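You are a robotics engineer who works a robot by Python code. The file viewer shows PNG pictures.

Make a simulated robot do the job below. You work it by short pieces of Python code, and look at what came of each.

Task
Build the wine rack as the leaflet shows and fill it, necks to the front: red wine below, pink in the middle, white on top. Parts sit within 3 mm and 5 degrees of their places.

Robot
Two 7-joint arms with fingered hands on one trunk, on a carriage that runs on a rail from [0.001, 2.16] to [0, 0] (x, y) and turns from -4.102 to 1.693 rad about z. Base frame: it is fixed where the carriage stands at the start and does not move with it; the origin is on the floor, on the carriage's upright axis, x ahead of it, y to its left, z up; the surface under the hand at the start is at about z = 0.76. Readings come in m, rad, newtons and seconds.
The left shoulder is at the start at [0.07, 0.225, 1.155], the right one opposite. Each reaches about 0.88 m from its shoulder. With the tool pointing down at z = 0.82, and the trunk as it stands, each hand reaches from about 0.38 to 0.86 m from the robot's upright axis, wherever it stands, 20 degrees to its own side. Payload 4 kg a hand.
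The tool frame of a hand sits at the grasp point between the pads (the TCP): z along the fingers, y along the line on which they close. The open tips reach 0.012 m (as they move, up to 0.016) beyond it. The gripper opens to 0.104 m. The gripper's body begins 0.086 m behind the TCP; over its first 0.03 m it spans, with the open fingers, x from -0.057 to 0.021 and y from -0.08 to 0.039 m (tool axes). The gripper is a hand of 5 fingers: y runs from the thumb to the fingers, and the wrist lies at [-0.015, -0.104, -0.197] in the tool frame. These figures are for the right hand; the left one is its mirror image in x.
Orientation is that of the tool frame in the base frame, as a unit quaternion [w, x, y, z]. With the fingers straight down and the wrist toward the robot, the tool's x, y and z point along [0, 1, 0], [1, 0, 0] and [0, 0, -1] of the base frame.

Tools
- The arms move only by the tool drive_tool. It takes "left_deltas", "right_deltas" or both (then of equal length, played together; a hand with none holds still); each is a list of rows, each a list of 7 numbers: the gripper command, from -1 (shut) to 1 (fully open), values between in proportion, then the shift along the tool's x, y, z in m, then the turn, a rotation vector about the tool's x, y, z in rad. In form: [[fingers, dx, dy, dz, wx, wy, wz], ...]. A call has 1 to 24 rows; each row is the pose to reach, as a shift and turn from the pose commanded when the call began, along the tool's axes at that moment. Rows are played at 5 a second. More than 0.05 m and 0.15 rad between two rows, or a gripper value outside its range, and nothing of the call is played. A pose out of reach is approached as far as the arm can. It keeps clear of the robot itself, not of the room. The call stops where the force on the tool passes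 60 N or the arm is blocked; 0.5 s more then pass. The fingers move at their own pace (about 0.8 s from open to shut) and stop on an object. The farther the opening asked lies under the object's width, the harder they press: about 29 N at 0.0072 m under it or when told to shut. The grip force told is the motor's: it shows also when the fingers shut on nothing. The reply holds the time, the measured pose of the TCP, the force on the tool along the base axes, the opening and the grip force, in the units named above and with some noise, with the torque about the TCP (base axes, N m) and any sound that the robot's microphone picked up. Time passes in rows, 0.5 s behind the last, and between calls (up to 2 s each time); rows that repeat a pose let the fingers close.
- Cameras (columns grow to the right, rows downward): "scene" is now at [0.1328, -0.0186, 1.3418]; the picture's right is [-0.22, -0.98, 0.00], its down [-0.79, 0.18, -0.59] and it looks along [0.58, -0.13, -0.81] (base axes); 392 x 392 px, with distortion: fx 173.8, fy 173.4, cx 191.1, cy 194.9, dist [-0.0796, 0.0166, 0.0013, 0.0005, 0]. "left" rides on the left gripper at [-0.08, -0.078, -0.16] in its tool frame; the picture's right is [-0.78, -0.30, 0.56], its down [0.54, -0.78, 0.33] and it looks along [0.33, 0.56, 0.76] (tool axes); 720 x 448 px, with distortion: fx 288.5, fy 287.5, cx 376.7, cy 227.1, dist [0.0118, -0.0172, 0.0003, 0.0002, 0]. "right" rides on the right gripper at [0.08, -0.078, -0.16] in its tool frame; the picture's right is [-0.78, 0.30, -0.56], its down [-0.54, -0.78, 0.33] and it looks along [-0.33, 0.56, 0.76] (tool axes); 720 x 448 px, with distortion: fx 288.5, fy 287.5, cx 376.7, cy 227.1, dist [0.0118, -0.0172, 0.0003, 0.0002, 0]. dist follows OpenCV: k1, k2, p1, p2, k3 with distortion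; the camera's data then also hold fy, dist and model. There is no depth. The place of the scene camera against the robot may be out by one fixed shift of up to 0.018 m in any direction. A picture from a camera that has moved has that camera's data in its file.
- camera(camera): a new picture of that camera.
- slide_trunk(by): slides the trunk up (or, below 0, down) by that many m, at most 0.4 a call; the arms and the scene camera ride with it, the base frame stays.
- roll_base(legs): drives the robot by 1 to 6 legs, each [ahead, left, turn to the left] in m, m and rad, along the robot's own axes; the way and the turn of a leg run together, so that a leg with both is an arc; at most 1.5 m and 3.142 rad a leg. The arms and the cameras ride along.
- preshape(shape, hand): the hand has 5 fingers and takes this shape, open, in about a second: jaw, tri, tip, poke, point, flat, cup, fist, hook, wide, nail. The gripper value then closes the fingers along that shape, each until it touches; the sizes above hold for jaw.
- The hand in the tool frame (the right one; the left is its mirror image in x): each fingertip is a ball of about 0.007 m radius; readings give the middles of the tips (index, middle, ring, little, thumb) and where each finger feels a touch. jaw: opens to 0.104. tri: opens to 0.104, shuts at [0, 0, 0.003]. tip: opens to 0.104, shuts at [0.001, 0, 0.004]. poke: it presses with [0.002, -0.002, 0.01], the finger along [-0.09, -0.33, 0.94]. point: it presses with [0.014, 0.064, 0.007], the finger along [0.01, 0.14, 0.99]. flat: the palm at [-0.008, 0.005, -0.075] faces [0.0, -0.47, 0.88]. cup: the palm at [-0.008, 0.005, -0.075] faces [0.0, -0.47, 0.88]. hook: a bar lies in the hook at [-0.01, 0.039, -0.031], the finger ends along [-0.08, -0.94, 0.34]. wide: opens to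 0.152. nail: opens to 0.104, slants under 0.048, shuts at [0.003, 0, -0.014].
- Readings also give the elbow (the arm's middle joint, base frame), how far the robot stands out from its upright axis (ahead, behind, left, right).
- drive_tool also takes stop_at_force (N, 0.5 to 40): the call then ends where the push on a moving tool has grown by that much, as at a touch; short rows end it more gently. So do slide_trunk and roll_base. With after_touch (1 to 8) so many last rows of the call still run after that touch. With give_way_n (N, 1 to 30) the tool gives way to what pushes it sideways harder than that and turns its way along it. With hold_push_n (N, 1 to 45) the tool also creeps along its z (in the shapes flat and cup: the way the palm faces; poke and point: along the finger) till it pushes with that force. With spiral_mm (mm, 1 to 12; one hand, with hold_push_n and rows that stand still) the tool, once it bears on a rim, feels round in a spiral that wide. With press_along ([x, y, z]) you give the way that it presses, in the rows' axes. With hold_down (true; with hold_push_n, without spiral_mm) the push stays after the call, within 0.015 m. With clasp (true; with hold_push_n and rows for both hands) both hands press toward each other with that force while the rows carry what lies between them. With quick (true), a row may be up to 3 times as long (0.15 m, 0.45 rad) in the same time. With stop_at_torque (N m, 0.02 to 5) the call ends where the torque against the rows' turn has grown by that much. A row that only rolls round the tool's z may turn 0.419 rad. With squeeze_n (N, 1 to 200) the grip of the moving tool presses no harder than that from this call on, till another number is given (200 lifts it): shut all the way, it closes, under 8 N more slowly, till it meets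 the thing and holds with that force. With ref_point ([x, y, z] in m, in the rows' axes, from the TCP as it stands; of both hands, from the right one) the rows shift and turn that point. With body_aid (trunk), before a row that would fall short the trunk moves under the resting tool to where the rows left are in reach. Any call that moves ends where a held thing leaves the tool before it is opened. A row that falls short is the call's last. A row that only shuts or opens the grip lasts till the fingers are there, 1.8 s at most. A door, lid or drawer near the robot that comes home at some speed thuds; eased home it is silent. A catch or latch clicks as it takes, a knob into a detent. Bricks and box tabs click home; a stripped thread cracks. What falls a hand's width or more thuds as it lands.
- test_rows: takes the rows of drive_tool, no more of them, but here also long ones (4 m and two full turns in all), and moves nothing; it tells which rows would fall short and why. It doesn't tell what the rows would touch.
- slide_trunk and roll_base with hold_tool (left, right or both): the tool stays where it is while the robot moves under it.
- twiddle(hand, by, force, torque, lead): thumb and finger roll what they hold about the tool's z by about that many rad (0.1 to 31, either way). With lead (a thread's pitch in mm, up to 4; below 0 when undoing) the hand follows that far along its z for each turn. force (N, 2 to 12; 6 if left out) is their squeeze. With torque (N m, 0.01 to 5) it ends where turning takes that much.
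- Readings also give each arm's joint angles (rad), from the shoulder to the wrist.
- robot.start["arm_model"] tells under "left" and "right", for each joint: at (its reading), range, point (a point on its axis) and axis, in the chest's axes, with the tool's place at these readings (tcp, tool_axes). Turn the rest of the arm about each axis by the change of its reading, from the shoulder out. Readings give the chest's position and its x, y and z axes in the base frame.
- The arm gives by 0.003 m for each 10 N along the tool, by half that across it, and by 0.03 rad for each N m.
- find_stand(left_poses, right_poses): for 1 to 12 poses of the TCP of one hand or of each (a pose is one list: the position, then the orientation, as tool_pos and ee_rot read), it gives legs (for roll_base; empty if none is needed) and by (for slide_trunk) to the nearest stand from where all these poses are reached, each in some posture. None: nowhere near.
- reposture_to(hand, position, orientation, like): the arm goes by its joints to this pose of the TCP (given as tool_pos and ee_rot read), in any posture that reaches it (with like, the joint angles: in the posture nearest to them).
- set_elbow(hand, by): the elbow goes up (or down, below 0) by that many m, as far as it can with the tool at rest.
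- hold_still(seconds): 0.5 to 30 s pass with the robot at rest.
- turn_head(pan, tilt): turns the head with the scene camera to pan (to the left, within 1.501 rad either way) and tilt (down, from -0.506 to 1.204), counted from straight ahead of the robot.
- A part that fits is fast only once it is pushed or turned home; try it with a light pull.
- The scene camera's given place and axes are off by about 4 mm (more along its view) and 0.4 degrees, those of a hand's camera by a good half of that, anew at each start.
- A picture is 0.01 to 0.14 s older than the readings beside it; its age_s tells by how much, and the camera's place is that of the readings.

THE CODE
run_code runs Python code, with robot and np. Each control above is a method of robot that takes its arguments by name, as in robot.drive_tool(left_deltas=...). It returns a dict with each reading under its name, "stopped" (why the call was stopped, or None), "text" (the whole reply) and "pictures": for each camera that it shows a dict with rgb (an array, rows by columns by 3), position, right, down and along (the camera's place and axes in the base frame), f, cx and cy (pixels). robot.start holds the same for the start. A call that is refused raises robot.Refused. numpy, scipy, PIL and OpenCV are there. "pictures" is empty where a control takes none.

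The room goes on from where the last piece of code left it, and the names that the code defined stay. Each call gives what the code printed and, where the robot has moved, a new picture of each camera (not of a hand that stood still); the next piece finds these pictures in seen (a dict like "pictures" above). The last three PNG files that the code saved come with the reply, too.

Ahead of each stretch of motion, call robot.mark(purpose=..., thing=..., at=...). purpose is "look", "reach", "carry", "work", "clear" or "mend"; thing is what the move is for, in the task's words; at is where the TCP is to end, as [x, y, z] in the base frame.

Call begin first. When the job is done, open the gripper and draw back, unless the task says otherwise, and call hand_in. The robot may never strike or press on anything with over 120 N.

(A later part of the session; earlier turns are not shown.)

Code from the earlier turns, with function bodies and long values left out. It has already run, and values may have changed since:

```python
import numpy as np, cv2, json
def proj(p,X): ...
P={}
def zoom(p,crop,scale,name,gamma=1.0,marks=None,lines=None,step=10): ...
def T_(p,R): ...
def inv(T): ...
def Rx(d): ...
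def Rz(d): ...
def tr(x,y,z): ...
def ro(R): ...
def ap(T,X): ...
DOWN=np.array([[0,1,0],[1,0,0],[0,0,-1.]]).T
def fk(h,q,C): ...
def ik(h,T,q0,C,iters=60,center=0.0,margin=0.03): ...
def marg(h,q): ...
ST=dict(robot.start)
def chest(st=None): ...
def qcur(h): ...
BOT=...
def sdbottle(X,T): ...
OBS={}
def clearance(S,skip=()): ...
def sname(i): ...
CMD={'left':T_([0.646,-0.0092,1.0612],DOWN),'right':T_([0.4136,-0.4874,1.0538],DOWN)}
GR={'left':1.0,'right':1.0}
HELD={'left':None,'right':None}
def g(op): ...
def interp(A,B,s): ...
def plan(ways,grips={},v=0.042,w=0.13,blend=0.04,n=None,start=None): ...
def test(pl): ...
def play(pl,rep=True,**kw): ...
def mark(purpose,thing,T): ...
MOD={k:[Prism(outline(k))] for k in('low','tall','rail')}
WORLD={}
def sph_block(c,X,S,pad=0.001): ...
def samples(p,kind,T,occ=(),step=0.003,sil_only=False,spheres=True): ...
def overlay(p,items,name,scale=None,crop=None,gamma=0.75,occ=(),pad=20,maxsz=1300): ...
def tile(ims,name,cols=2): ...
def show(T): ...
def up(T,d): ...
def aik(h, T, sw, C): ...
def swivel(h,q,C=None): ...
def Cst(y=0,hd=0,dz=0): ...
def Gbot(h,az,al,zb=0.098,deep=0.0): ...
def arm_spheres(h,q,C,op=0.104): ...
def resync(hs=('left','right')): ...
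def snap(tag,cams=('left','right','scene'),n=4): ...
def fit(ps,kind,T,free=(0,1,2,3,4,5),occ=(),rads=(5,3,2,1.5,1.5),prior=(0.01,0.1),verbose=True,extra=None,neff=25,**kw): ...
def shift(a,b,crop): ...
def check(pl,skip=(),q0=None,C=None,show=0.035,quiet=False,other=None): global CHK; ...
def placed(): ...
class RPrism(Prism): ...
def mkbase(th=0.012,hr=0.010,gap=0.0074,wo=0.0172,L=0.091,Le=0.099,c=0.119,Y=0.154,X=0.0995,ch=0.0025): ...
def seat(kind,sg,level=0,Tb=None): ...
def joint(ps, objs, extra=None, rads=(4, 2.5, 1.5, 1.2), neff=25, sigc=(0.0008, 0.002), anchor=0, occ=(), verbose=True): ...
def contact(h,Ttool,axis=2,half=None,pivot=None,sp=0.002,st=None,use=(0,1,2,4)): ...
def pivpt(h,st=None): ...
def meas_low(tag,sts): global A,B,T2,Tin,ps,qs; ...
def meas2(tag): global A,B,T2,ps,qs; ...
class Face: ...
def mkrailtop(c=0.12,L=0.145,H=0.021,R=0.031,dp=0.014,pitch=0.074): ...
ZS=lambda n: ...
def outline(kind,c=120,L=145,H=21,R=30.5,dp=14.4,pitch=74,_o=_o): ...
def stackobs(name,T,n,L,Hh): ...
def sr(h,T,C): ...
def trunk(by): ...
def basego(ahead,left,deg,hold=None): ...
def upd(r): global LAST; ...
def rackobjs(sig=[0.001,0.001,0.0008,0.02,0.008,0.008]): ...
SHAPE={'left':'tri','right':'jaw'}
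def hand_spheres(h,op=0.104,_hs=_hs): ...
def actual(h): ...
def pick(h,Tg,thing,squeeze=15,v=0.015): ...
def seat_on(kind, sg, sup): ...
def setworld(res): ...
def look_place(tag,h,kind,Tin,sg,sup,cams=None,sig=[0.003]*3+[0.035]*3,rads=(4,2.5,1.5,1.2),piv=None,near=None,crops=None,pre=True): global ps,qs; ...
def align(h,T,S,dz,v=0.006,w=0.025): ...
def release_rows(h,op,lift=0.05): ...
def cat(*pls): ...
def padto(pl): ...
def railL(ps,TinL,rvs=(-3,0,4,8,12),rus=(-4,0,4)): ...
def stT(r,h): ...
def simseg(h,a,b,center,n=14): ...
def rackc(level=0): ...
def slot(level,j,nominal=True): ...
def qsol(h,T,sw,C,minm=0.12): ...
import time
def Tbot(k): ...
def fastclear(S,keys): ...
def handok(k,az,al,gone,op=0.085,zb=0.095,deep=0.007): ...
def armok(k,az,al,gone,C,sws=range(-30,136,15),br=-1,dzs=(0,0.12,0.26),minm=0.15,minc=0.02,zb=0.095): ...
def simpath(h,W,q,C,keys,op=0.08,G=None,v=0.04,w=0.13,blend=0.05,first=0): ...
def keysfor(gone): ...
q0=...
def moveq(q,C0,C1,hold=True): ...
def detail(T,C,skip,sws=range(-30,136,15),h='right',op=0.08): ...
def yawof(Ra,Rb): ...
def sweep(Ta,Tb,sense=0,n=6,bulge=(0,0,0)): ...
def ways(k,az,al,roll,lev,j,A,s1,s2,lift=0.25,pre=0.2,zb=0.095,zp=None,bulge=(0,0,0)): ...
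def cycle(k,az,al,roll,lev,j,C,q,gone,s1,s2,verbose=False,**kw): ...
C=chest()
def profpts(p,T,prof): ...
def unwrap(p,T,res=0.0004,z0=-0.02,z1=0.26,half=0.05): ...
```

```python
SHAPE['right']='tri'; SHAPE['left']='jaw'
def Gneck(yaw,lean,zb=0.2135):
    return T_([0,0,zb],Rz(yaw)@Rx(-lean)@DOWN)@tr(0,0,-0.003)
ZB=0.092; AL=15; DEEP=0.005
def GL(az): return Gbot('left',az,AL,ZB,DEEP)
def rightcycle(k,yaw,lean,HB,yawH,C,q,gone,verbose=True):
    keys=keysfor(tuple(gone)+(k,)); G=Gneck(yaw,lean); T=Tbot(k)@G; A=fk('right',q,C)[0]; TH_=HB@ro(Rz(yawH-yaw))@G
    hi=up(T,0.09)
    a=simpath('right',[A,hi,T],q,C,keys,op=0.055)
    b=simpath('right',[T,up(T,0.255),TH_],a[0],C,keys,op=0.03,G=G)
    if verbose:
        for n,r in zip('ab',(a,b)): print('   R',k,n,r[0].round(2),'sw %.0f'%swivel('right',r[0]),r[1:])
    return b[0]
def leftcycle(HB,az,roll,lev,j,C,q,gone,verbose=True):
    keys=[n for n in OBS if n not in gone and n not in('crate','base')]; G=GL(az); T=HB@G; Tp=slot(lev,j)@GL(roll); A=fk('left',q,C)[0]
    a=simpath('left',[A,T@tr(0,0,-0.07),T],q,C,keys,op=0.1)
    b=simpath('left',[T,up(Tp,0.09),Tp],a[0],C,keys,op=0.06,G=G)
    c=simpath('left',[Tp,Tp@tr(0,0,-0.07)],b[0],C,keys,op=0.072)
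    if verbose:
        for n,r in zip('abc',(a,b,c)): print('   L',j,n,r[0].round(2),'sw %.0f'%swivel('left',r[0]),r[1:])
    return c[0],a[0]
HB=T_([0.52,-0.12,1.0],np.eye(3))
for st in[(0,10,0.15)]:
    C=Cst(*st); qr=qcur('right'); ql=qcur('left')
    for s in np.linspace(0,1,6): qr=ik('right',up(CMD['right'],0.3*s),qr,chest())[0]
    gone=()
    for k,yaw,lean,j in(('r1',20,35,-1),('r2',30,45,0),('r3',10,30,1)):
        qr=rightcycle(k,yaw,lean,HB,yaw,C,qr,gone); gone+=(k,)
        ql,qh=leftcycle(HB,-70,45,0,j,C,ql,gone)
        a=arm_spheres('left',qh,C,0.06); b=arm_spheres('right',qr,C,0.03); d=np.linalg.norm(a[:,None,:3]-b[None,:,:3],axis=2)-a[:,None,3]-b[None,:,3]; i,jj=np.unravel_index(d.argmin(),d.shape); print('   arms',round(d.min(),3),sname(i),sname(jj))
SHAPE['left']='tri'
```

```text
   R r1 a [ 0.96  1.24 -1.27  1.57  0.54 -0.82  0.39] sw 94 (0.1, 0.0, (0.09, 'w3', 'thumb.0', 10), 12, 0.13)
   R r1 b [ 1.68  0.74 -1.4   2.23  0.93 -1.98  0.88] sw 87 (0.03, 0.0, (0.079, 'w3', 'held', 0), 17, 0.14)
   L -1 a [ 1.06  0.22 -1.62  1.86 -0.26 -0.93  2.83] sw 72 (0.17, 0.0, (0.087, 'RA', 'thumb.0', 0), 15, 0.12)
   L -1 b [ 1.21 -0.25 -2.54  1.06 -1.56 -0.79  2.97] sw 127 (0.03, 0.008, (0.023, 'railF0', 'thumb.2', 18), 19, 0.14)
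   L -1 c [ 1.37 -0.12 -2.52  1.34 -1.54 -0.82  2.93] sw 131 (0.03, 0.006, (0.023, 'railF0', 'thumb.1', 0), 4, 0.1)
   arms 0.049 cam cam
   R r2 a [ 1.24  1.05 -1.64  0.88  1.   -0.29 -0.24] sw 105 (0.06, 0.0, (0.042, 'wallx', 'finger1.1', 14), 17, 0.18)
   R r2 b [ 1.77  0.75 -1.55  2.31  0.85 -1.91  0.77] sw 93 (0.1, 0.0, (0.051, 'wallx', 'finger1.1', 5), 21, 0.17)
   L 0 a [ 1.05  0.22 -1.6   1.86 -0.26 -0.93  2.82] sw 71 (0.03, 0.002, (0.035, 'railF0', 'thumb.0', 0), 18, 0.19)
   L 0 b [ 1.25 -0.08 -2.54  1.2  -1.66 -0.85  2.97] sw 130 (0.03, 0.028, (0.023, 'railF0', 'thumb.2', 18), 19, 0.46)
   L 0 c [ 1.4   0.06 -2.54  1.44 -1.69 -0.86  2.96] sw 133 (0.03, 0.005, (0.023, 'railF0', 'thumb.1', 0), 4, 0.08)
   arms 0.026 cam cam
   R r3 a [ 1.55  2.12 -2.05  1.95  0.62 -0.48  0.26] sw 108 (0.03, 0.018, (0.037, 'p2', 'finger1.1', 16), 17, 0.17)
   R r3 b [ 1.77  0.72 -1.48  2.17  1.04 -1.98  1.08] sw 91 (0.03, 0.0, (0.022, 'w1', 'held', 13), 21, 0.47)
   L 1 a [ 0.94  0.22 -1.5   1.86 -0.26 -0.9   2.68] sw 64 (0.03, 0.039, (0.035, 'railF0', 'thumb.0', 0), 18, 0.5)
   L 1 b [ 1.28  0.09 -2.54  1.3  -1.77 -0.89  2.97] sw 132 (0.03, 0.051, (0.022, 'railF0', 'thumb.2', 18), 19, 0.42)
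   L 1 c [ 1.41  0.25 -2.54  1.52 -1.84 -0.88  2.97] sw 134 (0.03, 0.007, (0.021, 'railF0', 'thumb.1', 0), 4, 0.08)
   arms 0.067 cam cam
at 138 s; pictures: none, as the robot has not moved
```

```python
SHAPE['left']='jaw'
def det(h,T,C,skip=(),sws=range(-15,136,15),op=0.07):
    for sw in sws:
        qs=[q for q in aik(h,T,sw,C) if abs(q[2])<2.45]
        if qs:
            cl=clearance(arm_spheres(h,qs[0],C,op)[35:],skip); k=min(cl,key=lambda k:cl[k][0])
            print('  sw%4d'%sw,qs[0][:4].round(1),' '.join('%s m%.2f'%(q[4:].round(1),marg(h,q).min()) for q in sorted(qs,key=lambda q:q[5])),k,round(cl[k][0],3))
C=Cst(0,10,0.15)
for roll in(45,-35):
    for lev,j in((0,-1),(1,1)):
        print('place',roll,lev,j); det('left',slot(lev,j)@GL(roll),C)
for az in(-110,-70,-30,10):
    print('hand',az); det('left',HB@GL(az),C,sws=range(-15,136,30))
SHAPE['left']='tri'
```

```text
place 45 0 -1
  sw -15 [ 0.2 -0.3 -0.4  1. ] [ 1.4 -1.  -1.9] m0.05 [-1.8  1.   1.2] m0.05 railF0 0.026
  sw   0 [ 0.3 -0.2 -0.6  1. ] [ 1.6 -0.8 -1.9] m0.16 [-1.6  0.8  1.2] m0.16 railF0 0.026
  sw  15 [ 0.4 -0.2 -0.9  1. ] [ 1.8 -0.7 -1.9] m0.24 [-1.3  0.7  1.2] m0.24 railF0 0.026
  sw  30 [ 0.5 -0.1 -1.1  1. ] [ 2.1 -0.6 -2. ] m0.31 [-1.   0.6  1.1] m0.31 railF0 0.026
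  sw  45 [ 0.6 -0.  -1.3  1. ] [ 2.5 -0.5 -2.2] m0.36 [-0.7  0.5  1. ] m0.36 railF0 0.026
  sw  60 [ 0.7 -0.  -1.5  1. ] [-0.2  0.5  0.7] m0.37 railF0 0.026
  sw  75 [ 0.8 -0.  -1.8  1. ] [-2.9 -0.5 -2.7] m0.01 [0.3 0.5 0.4] m0.36 railF0 0.026
  sw  90 [ 1.  -0.1 -2.   1. ] [-2.4 -0.5 -3. ] m0.05 [0.7 0.5 0.2] m0.33 railF0 0.026
  sw 105 [ 1.1 -0.1 -2.2  1. ] [1.1 0.6 0. ] m0.27 railF0 0.026
  sw 120 [ 1.1 -0.2 -2.4  1. ] [ 1.4  0.7 -0. ] m0.13 railF0 0.026
place 45 1 1
  sw -15 [ 0.1 -0.2 -0.2  1.6] [ 1.2 -1.4 -1.6] m0.16 [-1.9  1.4  1.6] m0.16 railF0 0.144
  sw   0 [ 0.2 -0.1 -0.4  1.6] [ 1.4 -1.2 -1.5] m0.33 [-1.8  1.2  1.6] m0.33 railF0 0.144
  sw  15 [ 0.3  0.1 -0.5  1.6] [ 1.5 -1.  -1.5] m0.49 [-1.6  1.   1.7] m0.49 railF0 0.144
  sw  30 [ 0.4  0.2 -0.8  1.6] [ 1.7 -0.8 -1.5] m0.63 [-1.4  0.8  1.6] m0.63 railF0 0.144
  sw  45 [ 0.5  0.3 -1.   1.6] [ 2.  -0.7 -1.6] m0.74 [-1.2  0.7  1.6] m0.74 railF0 0.144
  sw  60 [ 0.7  0.4 -1.2  1.6] [ 2.3 -0.5 -1.8] m0.55 [-0.8  0.5  1.4] m0.82 railF0 0.144
  sw  75 [ 0.9  0.5 -1.5  1.6] [ 2.8 -0.4 -2.1] m0.04 [-0.3  0.4  1. ] m0.86 railF0 0.144
  sw  90 [ 1.1  0.4 -1.8  1.6] [-2.8 -0.4 -2.6] m0.05 [0.3 0.4 0.5] m0.77 railF0 0.144
  sw 105 [ 1.3  0.4 -2.1  1.6] [-2.3 -0.5 -3. ] m0.01 [0.8 0.5 0.1] m0.50 railF0 0.144
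  sw 120 [ 1.4  0.3 -2.3  1.6] [ 1.2  0.7 -0. ] m0.26 railF0 0.144
place -35 0 -1
place -35 1 1
  sw  15 [ 0.6 -0.3 -0.9  1.4] [ 0.2 -1.9 -0.9] m0.08 RA 0.217
  sw  30 [ 0.7 -0.2 -1.   1.4] [ 0.4 -1.8 -0.7] m0.18 [-2.7  1.8  2.4] m0.11 railF0 0.221
  sw  45 [ 0.9 -0.2 -1.2  1.4] [ 0.6 -1.7 -0.6] m0.25 [-2.5  1.7  2.6] m0.25 railF0 0.221
  sw  60 [ 1.  -0.1 -1.4  1.4] [ 0.8 -1.6 -0.5] m0.29 [-2.3  1.6  2.7] m0.29 railF0 0.221
  sw  75 [ 1.2 -0.1 -1.6  1.4] [ 1.  -1.5 -0.3] m0.31 [-2.1  1.5  2.8] m0.20 railF0 0.221
  sw  90 [ 1.4 -0.1 -1.8  1.4] [ 1.2 -1.3 -0.3] m0.29 [-2.   1.3  2.9] m0.12 railF0 0.221
  sw 105 [ 1.5 -0.2 -1.9  1.4] [ 1.4 -1.1 -0.2] m0.24 [-1.8  1.1  2.9] m0.07 railF0 0.221
  sw 120 [ 1.7 -0.2 -2.1  1.4] [ 1.5 -1.  -0.2] m0.17 [-1.6  1.   3. ] m0.04 railF0 0.221
  sw 135 [ 1.8 -0.3 -2.3  1.4] [ 1.7 -0.8 -0.2] m0.07 [-1.4  0.8  2.9] m0.06 railF0 0.221
hand -110
  sw -15 [ 0.4 -0.4 -0.2  1.5] [ 0.9 -1.3  0.3] m0.02 [-2.2  1.3 -2.8] m0.02 RA 0.22
  sw  15 [ 0.5 -0.1 -0.6  1.5] [ 1.2 -1.   0.5] m0.34 [-1.9  1.  -2.6] m0.34 RA 0.203
  sw  45 [ 0.8  0.2 -1.   1.5] [ 1.5 -0.6  0.6] m0.58 [-1.6  0.6 -2.5] m0.48 crate 0.215
  sw  75 [ 1.1  0.3 -1.5  1.5] [ 2.1 -0.2  0.4] m0.68 [-1.   0.2 -2.8] m0.25 crate 0.199
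  sw 105 [ 1.5  0.2 -2.   1.5] [-2.1 -0.2 -1.3] m0.59 [1.  0.2 1.9] m0.59 railB0 0.239
  sw 135 [ 1.8  0.  -2.4  1.5] [-1.5 -0.6 -1.5] m0.16 [1.6 0.6 1.6] m0.16 railB0 0.239
hand -70
  sw -15 [ 0.1 -0.3 -0.6  1.9] [ 0.1 -0.8  1.1] m0.07 railF0 0.238
  sw  15 [ 0.3 -0.  -0.9  1.9] [-0.1 -0.8  1.7] m0.37 RA 0.215
  sw  45 [ 0.7  0.2 -1.2  1.9] [-0.2 -0.8  2.3] m0.57 RA 0.219
  sw  75 [ 1.1  0.2 -1.7  1.9] [-0.3 -0.9  2.9] m0.12 crate 0.211
  sw 105 [ 1.5  0.1 -2.1  1.9] [-0.2 -1.  -2.9] m0.09 railF0 0.238
  sw 135 [ 1.8 -0.1 -2.4  1.9] [-0.2 -1.1 -2.4] m0.19 railF0 0.238
hand -30
  sw  15 [ 0.4 -0.3 -1.2  1.6] [-1.  -1.4  2.5] m0.13 [ 2.2  1.4 -0.7] m0.13 w1 0.212
  sw  45 [ 0.7 -0.2 -1.5  1.6] [-0.6 -1.7  2.7] m0.23 [ 2.5  1.7 -0.4] m0.23 w1 0.212
  sw 105 [ 1.5 -0.3 -2.   1.6] [ 0.2 -1.8 -2.8] m0.09 w1 0.212
hand 10
at 138 s; pictures: none, as the robot has not moved
```

```python
SHAPE['left']='jaw'
def track(h,W,q,C,v=0.05,w=0.14,blend=0.05):
    pl=plan({h:W[1:]},v=v,w=w,blend=blend,start={h:W[0]})[h]; Q=[q]; ee=0
    for T,_ in pl:
        q,ep,er,_=ik(h,T,q,C,iters=12); Q.append(q); ee=max(ee,ep,er*0.1)
    return np.array(Q),ee
def stats(h,Q): return min(marg(h,q).min() for q in Q),np.abs(np.diff(Q,axis=0)).max(),np.abs(np.diff(Q,axis=0)).sum()
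t0=time.time()
for st in[(0,10,0.15)]:
  C=Cst(*st)
  for az in(-135,-120,-105,-90,-75):
    T=HB@GL(az)
    for sw in(10,30,50,75,100):
        for q in aik('left',T,sw,C):
            if abs(q[2])>2.4 or marg('left',q).min()<0.15: continue
            o=[];q1=q;mm=9;dq=0
            for lev,j in((0,-1),(0,1)):
                Tp=slot(lev,j)@GL(45)
                Qa,e1=track('left',[T,up(Tp,0.09),Tp],q1,C); Qb,e2=track('left',[Tp,Tp@tr(0,0,-0.07),T@tr(0,0,-0.07),T],Qa[-1],C); q1=Qb[-1]
                s=stats('left',np.vstack([Qa,Qb])); mm=min(mm,s[0]); dq=max(dq,s[1]); o.append((round(swivel('left',Qa[-1])),Qa[-1][4:].round(1).tolist(),round(swivel('left',q1))))
            if mm>0.1: print(az,sw,q[4:].round(1),'m %.2f dq %.2f trav %.1f'%(mm,dq,s[2]),o)
print(time.time()-t0)
SHAPE['left']='tri'
```

```text
-135 10 [ 1.5 -1.4  0.1] m 0.14 dq 0.28 trav 9.3 [(-3, [1.5, -0.9, -1.9], 15), (10, [1.6, -1.1, -1.8], 20)]
-135 30 [ 1.8 -1.2  0.1] m 0.21 dq 0.30 trav 9.7 [(9, [1.7, -0.8, -1.9], 35), (22, [1.8, -0.9, -1.9], 38)]
-135 50 [ 2.1 -1.1  0. ] m 0.26 dq 0.31 trav 10.2 [(19, [1.9, -0.7, -2.0], 52), (32, [2.0, -0.8, -1.9], 54)]
-135 75 [ 2.6 -0.9 -0.2] m 0.26 dq 0.28 trav 10.8 [(30, [2.1, -0.6, -2.0], 72), (43, [2.2, -0.7, -2.0], 71)]
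-135 100 [0.  0.9 2.7] m 0.22 dq 0.20 trav 11.4 [(45, [-0.7, 0.5, 1.0], 96), (58, [-0.6, 0.6, 1.0], 93)]
-120 10 [ 1.3 -1.2  0.3] m 0.16 dq 0.28 trav 8.0 [(1, [1.6, -0.8, -1.9], 18), (14, [1.7, -1.0, -1.8], 25)]
-120 30 [ 1.6 -0.9  0.4] m 0.22 dq 0.30 trav 8.3 [(10, [1.8, -0.8, -1.9], 37), (24, [1.8, -0.9, -1.9], 43)]
-120 50 [ 1.9 -0.7  0.3] m 0.26 dq 0.31 trav 8.7 [(18, [1.9, -0.7, -1.9], 54), (31, [2.0, -0.8, -1.9], 57)]
-120 75 [ 2.5 -0.5  0. ] m 0.30 dq 0.29 trav 9.3 [(27, [2.1, -0.6, -2.0], 73), (40, [2.1, -0.8, -2.0], 71)]
-120 100 [0.2 0.4 2.6] m 0.28 dq 0.18 trav 9.9 [(47, [-0.6, 0.5, 0.9], 97), (60, [-0.6, 0.6, 1.0], 95)]
-105 10 [ 1.1 -1.   0.6] m 0.20 dq 0.28 trav 9.4 [(7, [1.7, -0.8, -1.9], 24), (22, [1.8, -0.9, -1.9], 39)]
-105 30 [ 1.2 -0.7  0.7] m 0.24 dq 0.29 trav 10.9 [(15, [1.8, -0.7, -1.9], 48), (30, [1.9, -0.9, -1.9], 67)]
-105 50 [ 1.4 -0.5  0.9] m 0.26 dq 0.30 trav 11.9 [(19, [1.9, -0.7, -2.0], 74), (33, [2.0, -0.8, -1.9], 83)]
-105 75 [ 1.6 -0.2  0.9] m 0.27 dq 0.29 trav 11.9 [(21, [1.9, -0.7, -2.0], 84), (33, [2.0, -0.8, -1.9], 84)]
-105 100 [1.6 0.2 1.3] m 0.30 dq 0.18 trav 8.0 [(98, [0.9, 0.6, 0.1], 107), (114, [0.9, 0.7, 0.1], 114)]
-90 10 [ 0.7 -0.8  1. ] m 0.14 dq 0.43 trav 11.8 [(21, [1.9, -0.7, -2.0], 94), (108, [0.8, 0.7, 0.1], 100)]
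-90 30 [ 0.6 -0.6  1.3] m 0.36 dq 0.18 trav 11.4 [(76, [0.3, 0.5, 0.4], 32), (90, [0.3, 0.6, 0.4], 32)]
-90 50 [ 0.5 -0.5  1.8] m 0.37 dq 0.18 trav 9.0 [(57, [-0.3, 0.5, 0.8], 52), (69, [-0.3, 0.6, 0.8], 54)]
-90 100 [2.6 0.5 0.2] m 0.21 dq 0.19 trav 8.5 [(111, [1.2, 0.7, 0.0], 104), (118, [1.0, 0.8, 0.0], 108)]
-75 10 [ 0.1 -0.7  1.5] m 0.32 dq 0.18 trav 11.7 [(61, [-0.2, 0.5, 0.7], 11), (75, [-0.1, 0.6, 0.7], 9)]
-75 30 [-0.  -0.7  1.9] m 0.36 dq 0.18 trav 9.8 [(46, [-0.6, 0.5, 1.0], 32), (58, [-0.6, 0.6, 1.0], 33)]
-75 50 [-0.1 -0.7  2.3] m 0.31 dq 0.21 trav 11.9 [(30, [-1.0, 0.6, 1.1], 55), (40, [-1.0, 0.8, 1.2], 60)]
15.597439289093018
at 138 s; pictures: none, as the robot has not moved
```

```python
SHAPE['right']='tri'; SHAPE['left']='jaw'
def neckclear(k,yaw,lean,gone,op=0.055):
    keys=[n for n in OBS if n not in gone and n!=k and (n in BOT or n in('wallx','wally'))]
    T=Tbot(k)@Gneck(yaw,lean); hs=hand_spheres('right',op); return fastclear(np.c_[ap(T,hs[:,:3]),hs[:,3]],keys)
qr0=qcur('right')
for s in np.linspace(0,1,6): qr0=ik('right',up(CMD['right'],0.25*s),qr0,chest())[0]
t0=time.time()
for st in[(0.147,0,0.15),(0.07,0,0.15),(0,10,0.15)]:
  C=Cst(*st); print(st)
  for k,gone,lift in(('r3',(),0.255),('r1',(),0.13),('r2',('r1',),0.13)):
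    best=[]
    for lean in(30,45):
      for yaw in(-30,-10,10,30,50):
        G=Gneck(yaw,lean); T=Tbot(k)@G; cl=neckclear(k,yaw,lean,gone)
        if cl<0.02: continue
        A=fk('right',qr0,C)[0]; Qa,e1=track('right',[A,up(T,0.09),T],qr0,C)
        if e1>0.002: continue
        for yH in(30,60):
            TH_=T_([0.54,-0.13,0.92],Rz(yH-yaw))@G; TM=up(TH_,max(0,lift-0.17))
            Qb,e2=track('right',[T,up(T,lift),TM,TH_] if lift>0.17 else [T,up(T,lift),TH_],Qa[-1],C)
            m=min(stats('right',Qa[len(Qa)//2:])[0],stats('right',Qb)[0])
            if e2<0.002: best.append((round(m,2),lean,yaw,yH,round(cl,3),Qa[-1].round(1).tolist(),Qb[-1].round(1).tolist()))
    best.sort(key=lambda b:-b[0]); print(' ',k)
    for b in best[:3]: print('     ',b)
print(time.time()-t0)
SHAPE['left']='tri'
```

```text
(0.147, 0, 0.15)
  r3
      (np.float64(0.39), 30, -30, 60, 0.023, [0.9, 1.6, -1.3, 1.5, 0.7, -0.8, 0.8], [1.1, 1.2, -0.9, 2.1, 1.2, -1.0, -0.3])
      (np.float64(0.39), 30, -10, 60, 0.032, [0.9, 1.7, -1.4, 1.5, 0.8, -0.5, 0.5], [0.9, 1.2, -0.8, 2.1, 1.2, -1.1, -0.4])
      (np.float64(0.39), 30, 10, 60, 0.037, [0.8, 1.7, -1.5, 1.4, 1.8, -0.2, -0.7], [0.8, 1.2, -0.7, 2.1, 1.2, -1.1, -0.4])
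  r1
      (np.float64(0.39), 30, -30, 60, 0.089, [1.2, 0.7, -1.3, 0.8, 0.5, -1.1, 0.6], [1.3, 1.3, -1.2, 2.1, 1.2, -0.9, -0.3])
      (np.float64(0.39), 30, -10, 60, 0.099, [1.1, 0.9, -1.2, 1.0, 0.6, -0.9, 0.4], [1.3, 1.3, -1.2, 2.1, 1.2, -0.9, -0.3])
      (np.float64(0.39), 30, 10, 60, 0.095, [1.1, 1.0, -1.2, 1.1, 0.9, -0.7, -0.0], [1.2, 1.3, -1.2, 2.1, 1.2, -1.0, -0.3])
  r2
(0.07, 0, 0.15)
  r3
      (np.float64(0.34), 30, 30, 60, 0.047, [1.2, 1.8, -1.8, 1.6, 2.3, -0.3, -1.5], [0.9, 0.9, -0.7, 2.2, 1.0, -1.3, -0.2])
      (np.float64(0.31), 30, 10, 60, 0.037, [0.9, 1.8, -1.6, 1.7, 0.7, -0.3, 0.3], [0.8, 0.8, -0.6, 2.2, 0.9, -1.4, -0.3])
      (np.float64(0.3), 30, -10, 60, 0.032, [0.9, 1.7, -1.5, 1.8, 0.5, -0.7, 0.8], [1.0, 1.0, -0.8, 2.2, 1.0, -1.2, -0.2])
  r1
      (np.float64(0.34), 30, -30, 60, 0.089, [1.2, 0.7, -1.3, 1.0, 0.5, -1.3, 0.8], [1.3, 1.1, -1.2, 2.2, 1.0, -1.1, -0.1])
      (np.float64(0.34), 30, -10, 60, 0.099, [1.1, 0.9, -1.3, 1.2, 0.5, -1.1, 0.6], [1.3, 1.1, -1.2, 2.2, 1.0, -1.1, -0.1])
      (np.float64(0.34), 30, 10, 60, 0.095, [1.1, 1.0, -1.3, 1.3, 0.7, -0.8, 0.2], [1.3, 1.1, -1.2, 2.2, 1.0, -1.1, -0.1])
  r2
(0, 10, 0.15)
  r3
      (np.float64(0.12), 30, -10, 60, 0.032, [1.0, 1.9, -1.7, 2.0, 0.3, -0.7, 1.1], [-0.7, 2.2, 0.6, 2.3, 0.9, -0.7, 0.7])
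      (np.float64(0.11), 30, -30, 60, 0.023, [0.9, 1.8, -1.5, 2.0, 0.5, -1.1, 1.3], [0.9, 1.0, -0.7, 2.3, 0.9, -1.4, 0.0])
      (np.float64(0.03), 30, -30, 30, 0.023, [0.9, 1.8, -1.5, 2.0, 0.5, -1.1, 1.3], [1.2, 0.8, -1.1, 2.3, 0.6, -1.8, 0.6])
  r1
      (np.float64(0.24), 30, -30, 30, 0.089, [1.1, 0.9, -1.3, 1.3, 0.5, -1.5, 0.9], [1.3, 0.9, -1.2, 2.3, 0.7, -1.7, 0.7])
      (np.float64(0.24), 30, -10, 30, 0.099, [1.0, 1.1, -1.3, 1.4, 0.5, -1.2, 0.8], [1.3, 0.9, -1.2, 2.3, 0.7, -1.7, 0.7])
      (np.float64(0.24), 30, 10, 30, 0.095, [1.0, 1.2, -1.3, 1.5, 0.6, -0.9, 0.5], [1.3, 0.9, -1.2, 2.3, 0.7, -1.7, 0.7])
  r2
      (np.float64(0.24), 30, -10, 30, 0.025, [1.2, 0.8, -1.2, 0.5, 0.7, -0.8, 0.2], [1.3, 0.9, -1.2, 2.3, 0.7, -1.7, 0.7])
      (np.float64(0.24), 30, 10, 30, 0.032, [1.1, 0.9, -1.2, 0.7, 1.0, -0.6, -0.2], [1.3, 0.9, -1.2, 2.3, 0.7, -1.7, 0.7])
      (np.float64(0.24), 30, 30, 30, 0.04, [1.1, 0.9, -1.1, 0.6, 1.5, -0.6, -1.0], [1.3, 0.9, -1.3, 2.3, 0.7, -1.7, 0.7])
17.190674781799316
at 138 s; pictures: none, as the robot has not moved
```

```python
SHAPE['left']='jaw'
def nearest(h,T,q,C,sws=range(0,131,5),minm=0.3,wt=np.array([1.5,1.5,1.5,1,1,1,1])):
    c=[x for sw in sws for x in aik(h,T,sw,C) if marg(h,x).min()>minm and abs(x[2])<2.4]
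    return min(c,key=lambda x:np.linalg.norm((x-q)*wt)) if c else None
def jway(h,qa,qb,C,n=6,straight=0.0):
    W=[fk(h,qa+(qb-qa)*s,C)[0] for s in np.linspace(0,1,n+1)]
    for s,T in zip(np.linspace(0,1,n+1),W): T[:3,3]=(1-straight)*T[:3,3]+straight*(W[0][:3,3]*(1-s)+W[-1][:3,3]*s)
    return W
HB=T_([0.54,-0.13,0.92],np.eye(3))
C=Cst(0,9,0.15); ql=qcur('left')
for az in(-105,-98,-90,-82):
    T=HB@GL(az); A=fk('left',ql,C)[0]
    Q,e=track('left',[A,T@tr(0,0,-0.08),T],ql,C); q1=Q[-1]; print(az,'hand',q1.round(1),round(swivel('left',q1)),np.round(stats('left',Q),2),round(e,3))
    for j in(-1,0):
        Tp=slot(0,j)@GL(45)
        Qa,e1=track('left',[T,up(Tp,0.08),Tp],q1,C); Qb,e2=track('left',[Tp,Tp@tr(0,0,-0.06),T@tr(0,0,-0.08),T],Qa[-1],C); q1=Qb[-1]
        print('   slot',j,Qa[-1].round(1),round(swivel('left',Qa[-1])),np.round(stats('left',Qa),2),len(Qa),round(e1,3),'| back',q1.round(1),round(swivel('left',q1)),np.round(stats('left',Qb),2))
SHAPE['left']='tri'
```

```text
-105 hand [ 1.   0.2 -1.5  1.3 -0.5  0.2  3. ] 74 [0.04 0.12 4.52] 0.0
   slot -1 [ 0.5 -0.1 -1.   1.  -1.1  0.6  1.1] 28 [0.05 0.23 4.58] 16 0.0 | back [ 1.   0.2 -1.5  1.3 -0.5  0.2  3. ] 74 [0.03 0.18 4.95]
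   slot 0 [ 0.5  0.1 -1.   1.2 -1.   0.7  1.2] 35 [0.03 0.22 4.43] 16 0.0 | back [ 1.   0.2 -1.5  1.3 -0.5  0.2  3. ] 74 [0.03 0.17 4.71]
-98 hand [ 1.   0.2 -1.6  1.4 -0.5 -0.   3. ] 75 [0.03 0.11 4.13] 0.0
   slot -1 [ 0.5 -0.1 -1.   1.  -1.1  0.6  1.2] 26 [0.04 0.23 5.12] 17 0.0 | back [ 1.   0.2 -1.6  1.4 -0.5 -0.   3. ] 75 [0.03 0.19 5.61]
   slot 0 [ 0.4  0.1 -1.   1.2 -1.1  0.7  1.2] 33 [0.04 0.21 4.83] 17 0.0 | back [ 1.   0.2 -1.6  1.4 -0.5 -0.   3. ] 75 [0.03 0.19 5.29]
-90 hand [ 1.   0.2 -1.6  1.5 -0.5 -0.3  3. ] 74 [0.03 0.11 3.72] 0.0
   slot -1 [ 0.4 -0.1 -0.9  1.  -1.2  0.7  1.2] 21 [0.04 0.23 5.76] 17 0.0 | back [ 1.   0.2 -1.6  1.5 -0.5 -0.3  3. ] 75 [0.03 0.19 6.36]
   slot 0 [ 0.4  0.1 -0.9  1.2 -1.2  0.7  1.2] 28 [0.04 0.21 5.45] 17 0.0 | back [ 1.   0.2 -1.6  1.5 -0.5 -0.3  3. ] 75 [0.03 0.2  6.05]
-82 hand [ 1.   0.2 -1.6  1.6 -0.5 -0.5  3. ] 74 [0.03 0.12 3.38] 0.0
   slot -1 [ 1.2 -0.2 -2.5  1.1 -1.6 -0.8  3. ] 127 [0.03 0.3  6.22] 17 0.041 | back [ 0.1 -0.4 -0.3  1.4 -1.9  0.6  3. ] -24 [ 0.03  0.77 13.33]
   slot 0 [ 0.2 -0.1 -0.5  1.2 -1.6  1.   1.3] 1 [0.03 0.19 4.23] 17 0.031 | back [ 0.1 -0.4 -0.3  1.4 -1.9  0.6  3. ] -24 [0.03 0.21 5.48]
at 138 s; pictures: none, as the robot has not moved
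```

```python
SHAPE['left']='jaw'
C=Cst(0,9,0.15); ql=qcur('left'); A=fk('left',ql,C)[0]; print(np.round(A[:3,3],3),fk('left',ql,C)[1][3].round(3))
for sw in(60,70,80,90):
  qs=min(aik('left',A,sw,C),key=lambda x:np.linalg.norm(x-ql)); print('sw',sw,qs.round(1),'elbow',fk('left',qs,C)[1][3].round(3))
  for az in(-90,-80):
    T=HB@GL(az)
    Q,e=track('left',[A,T@tr(0,0,-0.08),T],qs,C); q1=Q[-1]; print('  ',az,'hand',q1.round(1),round(swivel('left',q1)),np.round(stats('left',Q),2),round(e,3))
    for j in(-1,0):
        Tp=slot(0,j)@GL(45)
        Qa,e1=track('left',[T,up(Tp,0.08),Tp],q1,C); Qb,e2=track('left',[Tp,Tp@tr(0,0,-0.06),T@tr(0,0,-0.08),T],Qa[-1],C); q1=Qb[-1]
        print('       slot',j,Qa[-1].round(1),round(swivel('left',Qa[-1])),np.round(stats('left',Qa),2),len(Qa),round(e1,3),'| back',q1[4:].round(1),round(swivel('left',q1)),np.round(stats('left',Qb),2))
SHAPE['left']='tri'
```

```text
[0.424 0.116 0.92 ] [0.207 0.51  1.208]
sw 60 [ 0.1  0.8 -0.8  2.   0.5 -0.3  0.1] elbow [0.047 0.47  1.061]
   -90 hand [ 0.4  0.  -0.8  1.5  0.9 -0.5  0.8] 18 [0.4  0.12 3.48] 0.0
       slot -1 [ 0.4 -0.1 -0.9  1.   1.9 -0.7 -1.9] 18 [0.28 0.52 7.43] 17 0.0 | back [2.4 0.3 0.2] 86 [0.28 0.25 7.14]
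       slot 0 [ 1.   0.1 -2.   1.2  0.8  0.6  0.1] 97 [0.44 0.31 4.63] 17 0.0 | back [2.4 0.4 0.3] 89 [0.48 0.32 5.09]
   -80 hand [ 0.2 -0.2 -0.6  1.6  0.5 -0.6  0.9] -3 [0.22 0.13 3.51] 0.0
       slot -1 [ 0.9 -0.  -1.9  1.   0.5  0.5  0.3] 82 [0.22 0.15 5.69] 17 0.0 | back [ 0.5 -0.6  0.9] -3 [0.22 0.21 6.93]
       slot 0 [ 0.9  0.2 -1.9  1.2  0.6  0.5  0.3] 90 [0.22 0.17 5.96] 17 0.0 | back [ 0.5 -0.6  0.8] -5 [0.2  0.31 7.44]
sw 70 [ 0.3  0.9 -1.1  2.  -0.  -0.2  0.8] elbow [0.076 0.493 1.089]
   -90 hand [ 0.6  0.2 -1.1  1.5  0.7 -0.3  1.4] 41 [0.47 0.13 3.56] 0.0
       slot -1 [ 0.8 -0.  -1.6  1.   0.1  0.4  0.6] 67 [0.39 0.13 3.9 ] 17 0.0 | back [ 0.6 -0.3  1.4] 42 [0.39 0.17 4.66]
       slot 0 [ 0.8  0.2 -1.6  1.2  0.   0.5  0.6] 73 [0.57 0.12 3.77] 17 0.0 | back [ 0.6 -0.3  1.4] 43 [0.57 0.14 4.44]
   -80 hand [ 0.4  0.  -0.8  1.6  0.3 -0.5  1.4] 18 [0.41 0.14 3.33] 0.0
       slot -1 [ 0.7 -0.  -1.6  1.  -0.1  0.4  0.7] 62 [0.39 0.14 4.37] 17 0.0 | back [ 0.3 -0.4  1.4] 19 [0.39 0.17 5.2 ]
       slot 0 [ 0.7  0.2 -1.6  1.2 -0.1  0.5  0.7] 68 [0.42 0.13 4.34] 17 0.0 | back [ 0.3 -0.4  1.4] 19 [0.42 0.15 5.08]
sw 80 [ 0.5  0.9 -1.3  2.  -0.6 -0.3  1.4] elbow [0.109 0.509 1.12 ]
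   -90 hand [ 0.8  0.2 -1.3  1.5  0.2 -0.2  2. ] 55 [0.47 0.12 3.52] 0.0
       slot -1 [ 0.6 -0.  -1.3  1.  -0.6  0.5  0.9] 48 [0.38 0.13 3.79] 17 0.0 | back [ 0.2 -0.2  2. ] 57 [0.38 0.17 4.58]
       slot 0 [ 0.6  0.2 -1.3  1.2 -0.6  0.5  1. ] 53 [0.57 0.13 3.52] 17 0.0 | back [ 0.1 -0.2  2.1] 58 [0.57 0.14 4.33]
   -80 hand [ 0.6  0.1 -1.1  1.6 -0.  -0.4  2. ] 38 [0.47 0.14 3.2 ] 0.0
       slot -1 [ 0.6 -0.  -1.2  1.  -0.7  0.5  1. ] 42 [0.37 0.14 4.18] 17 0.0 | back [-0.1 -0.4  2.1] 40 [0.37 0.17 4.78]
       slot 0 [ 0.6  0.1 -1.2  1.2 -0.8  0.6  1.1] 47 [0.55 0.14 3.93] 17 0.0 | back [-0.1 -0.4  2.1] 42 [0.55 0.15 4.43]
sw 90 [ 0.8  0.9 -1.6  2.  -0.8 -0.4  1.8] elbow [0.143 0.517 1.151]
   -90 hand [ 0.9  0.2 -1.4  1.5 -0.1 -0.2  2.4] 63 [0.47 0.12 3.42] 0.0
       slot -1 [ 0.5 -0.1 -1.2  1.  -0.9  0.6  1.1] 35 [0.35 0.18 4.42] 17 0.0 | back [-0.1 -0.2  2.5] 65 [0.35 0.17 5.3 ]
       slot 0 [ 0.5  0.1 -1.1  1.2 -0.9  0.6  1.1] 40 [0.51 0.18 4.33] 17 0.0 | back [-0.2 -0.2  2.6] 67 [0.38 0.14 5.18]
   -80 hand [ 0.7  0.2 -1.3  1.6 -0.2 -0.4  2.4] 52 [0.47 0.13 3.11] 0.0
       slot -1 [ 0.5 -0.1 -1.   1.  -1.1  0.6  1.1] 28 [0.32 0.19 4.78] 17 0.0 | back [-0.3 -0.5  2.5] 56 [0.32 0.17 5.8 ]
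       slot 0 [ 0.4  0.1 -1.   1.2 -1.1  0.7  1.2] 31 [0.45 0.19 4.86] 17 0.0 | back [-0.4 -0.5  2.7] 61 [0.32 0.15 5.87]
at 138 s; pictures: none, as the robot has not moved
```

```python
SHAPE['left']='tri'; SHAPE['right']='tri'
def release_up(h,op,lift,thing,extra=None,v=0.035,n=3):
    resync((h,)); HELD[h]=None; A=CMD[h]; GR[h]=g(op); W=[up(A,lift)]+(list(extra) if extra is not None else [])
    return cat({h:[(A,g(op))]*n},plan({h:W},v=v,blend=0.03))
def ridecheck(st,n=8):
    C0=chest(); C1=Cst(*st); w={}
    for s in np.linspace(0,1,n):
        C=interp(C0,C1,s)
        for h in('left','right'):
            for k,(d,j) in clearance(arm_spheres(h,qcur(h),C,max(ST[h+'_opening'],0.02))).items():
                if d<w.get((h,k),(9,))[0]: w[(h,k)]=(d,sname(j))
    o=[(k[0][0],k[1],round(v[0],3),v[1]) for k,v in sorted(w.items(),key=lambda kv:kv[1][0])[:4]]; print('ride',o); return o[0][2]
pl=release_up('right',0.038,0.13,'rail'); check(pl)
mark('clear','rail',pl['right'][-1][0]); play(pl)
if ridecheck((0,9,0.15))>0.03:
    mark('reach','red wine bottle',up(Tbot('r1')@Gneck(0,30),0.08))
    basego(0,-0.145,9.8)
ps=snap(44)
```

```text
rows 9 self (0.192, 'finger0.1', 'cam', 2)
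  right margin 0.22 err 0.0000 0.000 q [ 0.79  1.24 -1.31  2.29  0.41 -1.12  1.31] sw 91 elbow [ 0.16 -0.39  1.22]
  near: [('r', 'railF0', 0.012, 'thumb.0', 0), ('r', 'base', 0.028, 'finger1.0', 0)]
right pos [ 0.4365 -0.1241  0.949 ] off mm [ 0.9 -2.5 -1.8] deg [-0.2  0.2  0.1] F [-0.4, 0.5, 0.3] M [-0.04, 0.04, 0.02] open 0.0384 grip 0.1 q [ 0.76  1.24 -1.28  2.28  0.41 -1.11  1.3 ] elbow [ 0.16 -0.39  1.21]
   t: 141.6 | right joints allow a turn about the tool's z of: [1.745, -4.189] | chest position: [-0.0001, 0.1484, 1.304]
ride [('l', 'crate', 0.088, 'fore'), ('l', 'RA', 0.095, 'thumb.0'), ('r', 'w1', 0.095, 'palm'), ('r', 'railF0', 0.097, 'thumb.0')]
base None [-0.0021, 0.002, 0.156]
at 144 s; pictures: scene, right, left
```

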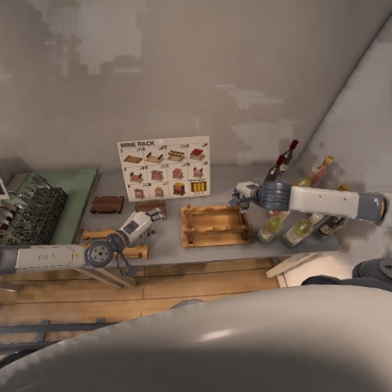

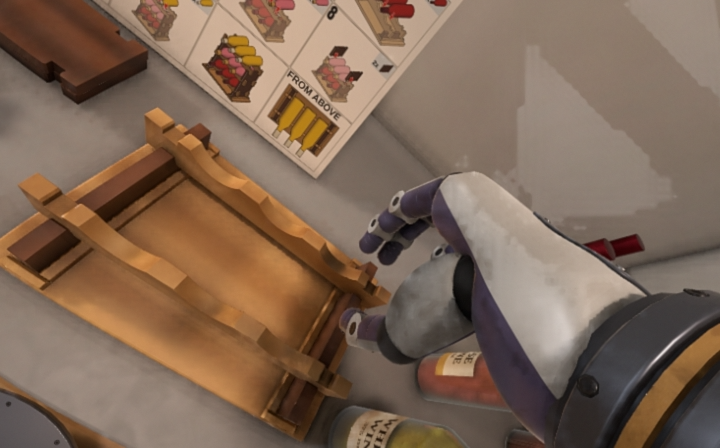

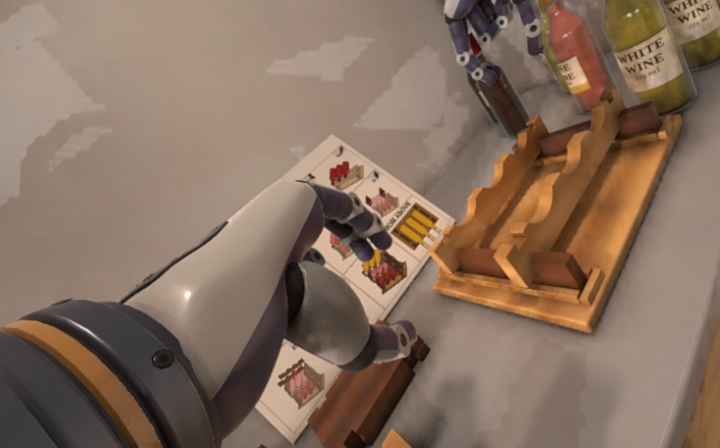

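```python
def look_rack(ps,rads=(4,2.5,1.5,1.2),near=None,img=True):
    objs=rackobjs()
    if near: objs={k:v for k,v in objs.items() if k in near or k=='base'}
    res,qs=joint(ps,objs,rads=rads,occ=[WORLD[k] for k in WORLD if k not in objs]); setworld(res); print('base',show(res['base']))
    if img: tile([overlay(q,[WORLD[k] for k in objs if k!='base'],None,maxsz=700) for q in qs[:2]],'a.png')
    return qs
qs=look_rack(ps)
for k in WORLD:
    if k!='base':
        S_=seat(WORLD[k][0],{'lowL':1,'lowR':-1,'railB0':1,'railF0':-1}[k]); print(k,end=' '); print(((WORLD[k][1][:3,3]-S_[:3,3])*1e3).round(1))
_samples0=samples
MOD['bottle']=[]; MOD['cap']=[]
CAP0,CAP1,CAPR=0.195,0.234,0.013
def samples(p,kind,T,occ=(),step=0.003,sil_only=False,spheres=True):
    if kind not in('bottle','cap'): return _samples0(p,kind,T,occ,step,sil_only,spheres)
    c=ap(inv(T),p['position']); a=np.arctan2(c[1],c[0]); d=np.hypot(c[0],c[1]); X=[];D=[];W=[]
    segs=[(CAPR,CAP0+0.002,CAP1-0.002,1.5,0.5)]+([(0.030,0.005,0.138,0.6,1),(0.0262,0.106,0.136,0.4,1),(0.0262,0.01,0.036,0.4,1)] if kind=='bottle' else [])
    for r,z0,z1,w,f in segs:
        if d<r*1.05: continue
        for s in(1,-1):
            b=a+s*np.arccos(r/d)
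            for z in np.arange(z0,z1,step*f):
                x=np.array([r*np.cos(b),r*np.sin(b),z])
                X.append(x); D.append([0,0,1.]); W.append(w)
    for r,z,w,top in[(CAPR,CAP1,1.5,1),(CAPR,CAP0,1.5,0)]+([(0.030,0.0,0.4,-1)] if kind=='bottle' else []):
        for b in np.arange(0,2*np.pi,step*0.5/r):
            front=np.cos(b-a)>r/d+0.15; back=np.cos(b-a)<r/d-0.15; face=(c[2]>z) if top==1 else (c[2]<z)
            if top==0: k=w*front
            else: k=w*(back if face else front)
            if k>0: X.append([r*np.cos(b),r*np.sin(b),z]); D.append([-np.sin(b),np.cos(b),0]); W.append(k)
    X=np.array(X);D=np.array(D);W=np.array(W); Xw=ap(T,X); ok=np.ones(len(X),bool)
    # the bottle's own body may hide the cap, and the other way round
    for t in np.linspace(0.03,0.6,25): ok&=sdbottle(X+(c-X)*t*0.25/np.linalg.norm(c-X,axis=1)[:,None],np.eye(4))>-0.0045
    for k2,T2 in occ:
        Ti=inv(T2)
        for pr in MOD[k2]: ok&=~pr.blocks(ap(Ti,p['position']),ap(Ti,Xw))
    if spheres and p.get('S') is not None:
        S_=p['S']; S_=S_[sdbottle(S_[:,:3],T)>-0.002]; ok&=~sph_block(p['position'],Xw,S_)
    uv=proj(p,Xw); H_,Wd=p['rgb'].shape[:2]; ok&=~np.isnan(uv).any(1); uv=np.nan_to_num(uv,nan=-1); ok&=(uv[:,0]>4)&(uv[:,0]<Wd-5)&(uv[:,1]>4)&(uv[:,1]<H_-5)
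    return X[ok],D[ok],W[ok]
pp=[P[t] for t in('right41','right43','left41','scene43','scene44')]
Tr=fit(pp,'bottle',Tbot('r1'),free=(0,1),rads=(2.5,1.5,1.2),occ=list(WORLD.values())); print(show(Tr))
tile([overlay(p,[('bottle',Tr)],None,maxsz=500,occ=list(WORLD.values())) for p in pp],'b.png',cols=3)
```

```text
l/base 553 0.60 | l/lowL 72 0.23 | l/lowR 106 0.11 | l/railB0 279 0.29 | l/railF0 287 0.28 | r/base 506 0.30 | r/lowL 167 0.30 | r/lowR 146 0.24 | r/railB0 265 0.21 | r/railF0 293 0.34 | s/base 594 0.29 | s/lowL 101 0.33 | s/lowR 116 0.19 | s/railB0 184 0.29 | s/railF0 257 0.32
 cams [[0.0, 0.0, 0.0], [0.7, 0.4, 1.9], [-0.0, -1.4, 0.3]]
base [ 0.4874 -0.1262  0.76  ] yaw 90.10
lowL [0.8 0.8 1.9]
lowR [-0.8  0.6  2.7]
railB0 [0.  0.3 2.2]
railF0 [-0.5  1.1  2.5]
 fit bottle n [111, 108, 226, 246, 144] med 0.43 moved [1.1 0.8] sd [0.44 0.54]
[ 0.6831 -0.4292  0.76  ] yaw 90.00
at 144 s; pictures: a.png, b.png
```

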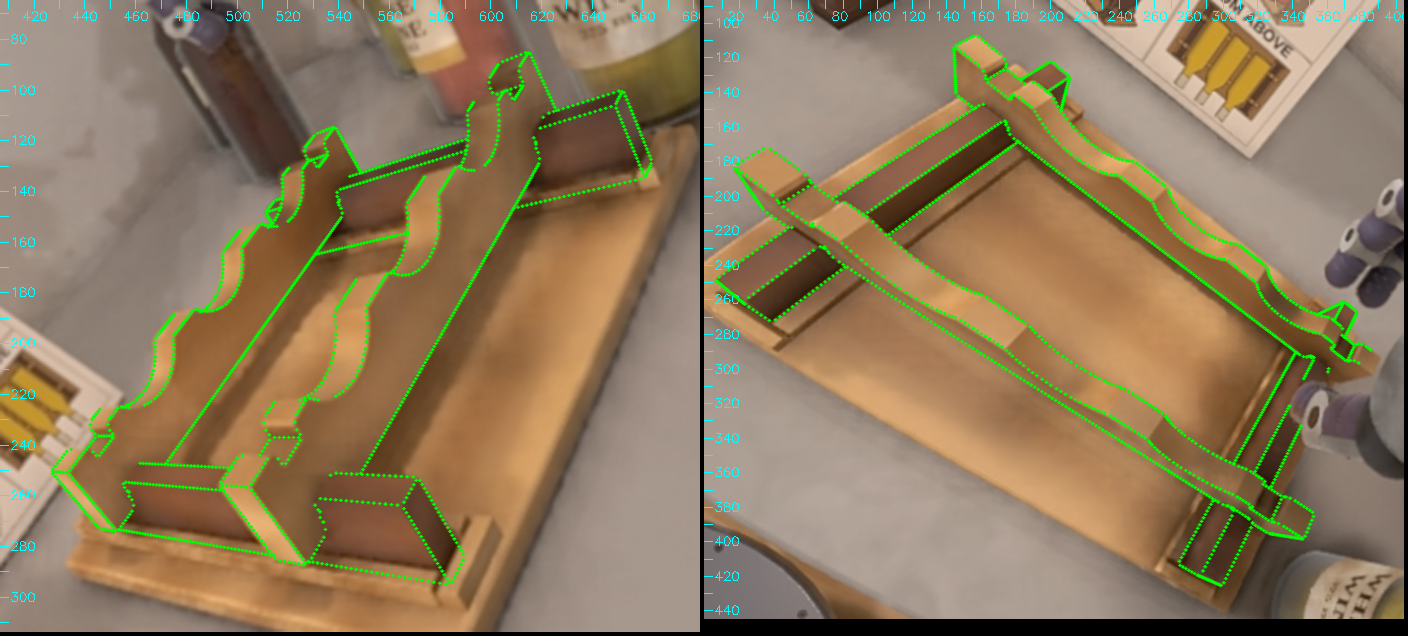

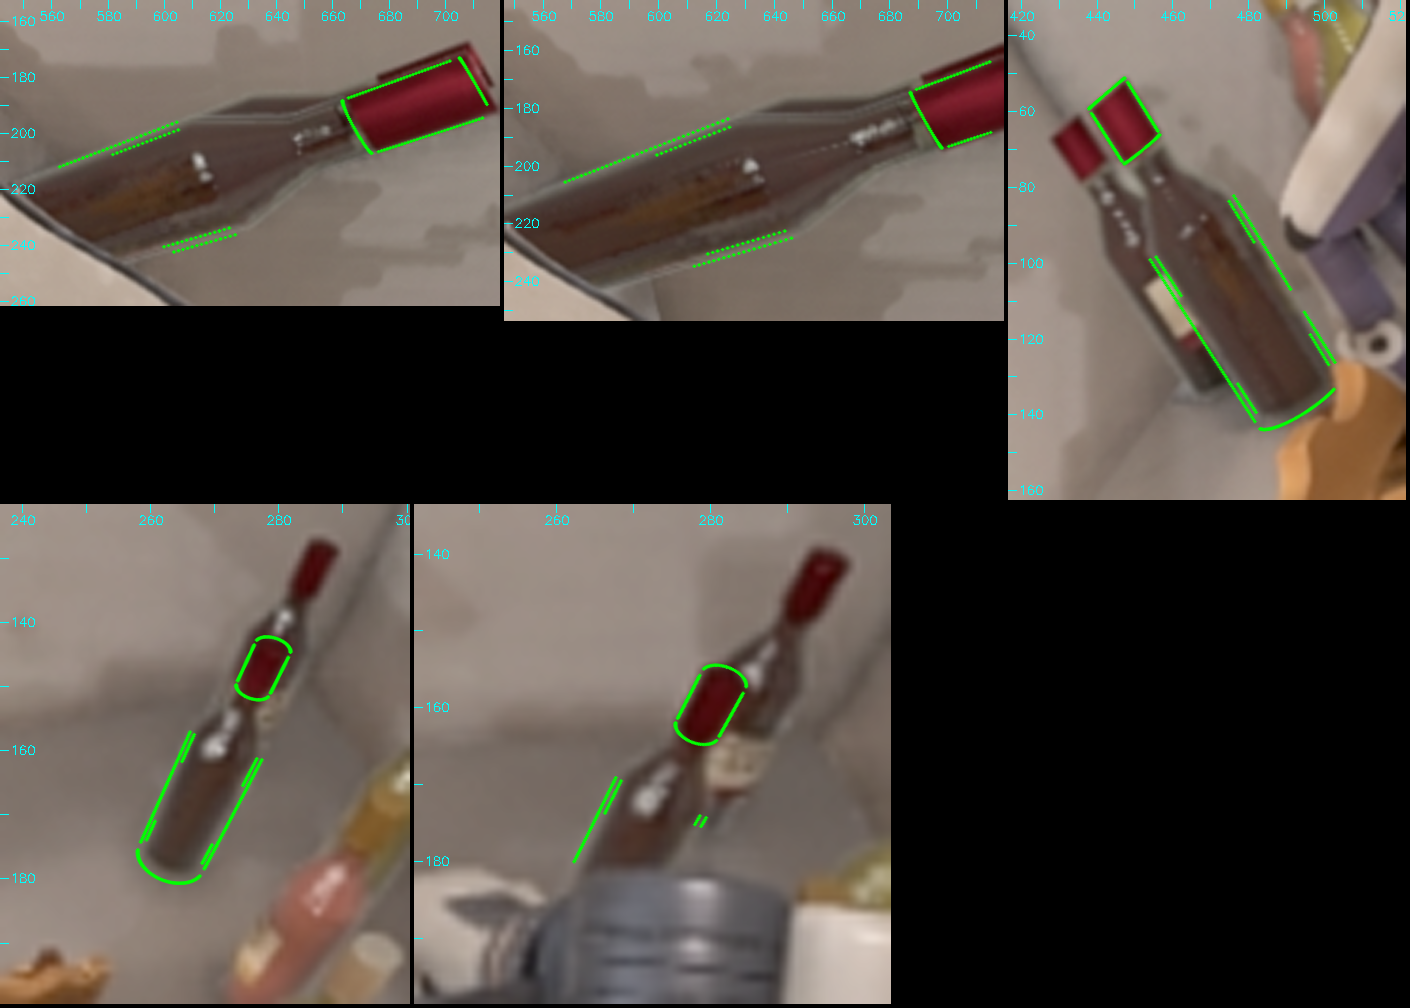

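```python
OBS['r1']=('bottle',Tr)
def preshape(shape,h):
    r=robot.preshape(shape=shape,hand=h); upd(r); SHAPE[h]=shape; GR[h]=1.0; print(h,shape,r['stopped'],ST[h+'_opening'])
def elbow(h,by):
    r=robot.set_elbow(hand=h,by=by); upd(r); print(h,'elbow',r['stopped'],ST[h+'_elbow'],'sw %.0f'%swivel(h,qcur(h)),qcur(h).round(2))
HB=T_([0.54,-0.13,0.92],np.eye(3)); WAITL=HB@GL(-90)@tr(0,0,-0.075)
mark('reach','red wine bottle',WAITL)
preshape('jaw','left'); elbow('left',-0.08)
resync()
G=Gneck(-10,30); PRE=up(Tbot('r1')@G,0.05)
A=CMD['right']
pl=plan({'right':[T_([0.56,-0.26,1.04],interp(A,PRE,0.4)[:3,:3]),up(PRE,0.02),PRE],'left':WAITL},grips={'right':g(0.056)},v=0.04,blend=0.04)
check(pl); test(pl)
```

```text
left jaw None 0.1034
left elbow None [0.1231, 0.5169, 1.131] sw 84 [ 0.64  0.94 -1.46  2.04 -0.7  -0.3   1.57]
rows 13 self (0.185, 'finger0.0', 'cam', 12)
  right margin 0.23 err 0.0001 0.000 q [ 1.12  1.07 -1.23  1.48  0.57 -1.32  0.67] sw 85 elbow [ 0.31 -0.47  1.23]
  left margin 0.47 err 0.0001 0.000 q [ 0.88  0.44 -1.39  1.66  0.18 -0.18  2.18] sw 68 elbow [0.26 0.4  1.11]
  near: [('r', 'r1', 0.023, 'finger0.0', 12)]
  test: every row is in reach
at 146 s; pictures: scene, left
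```

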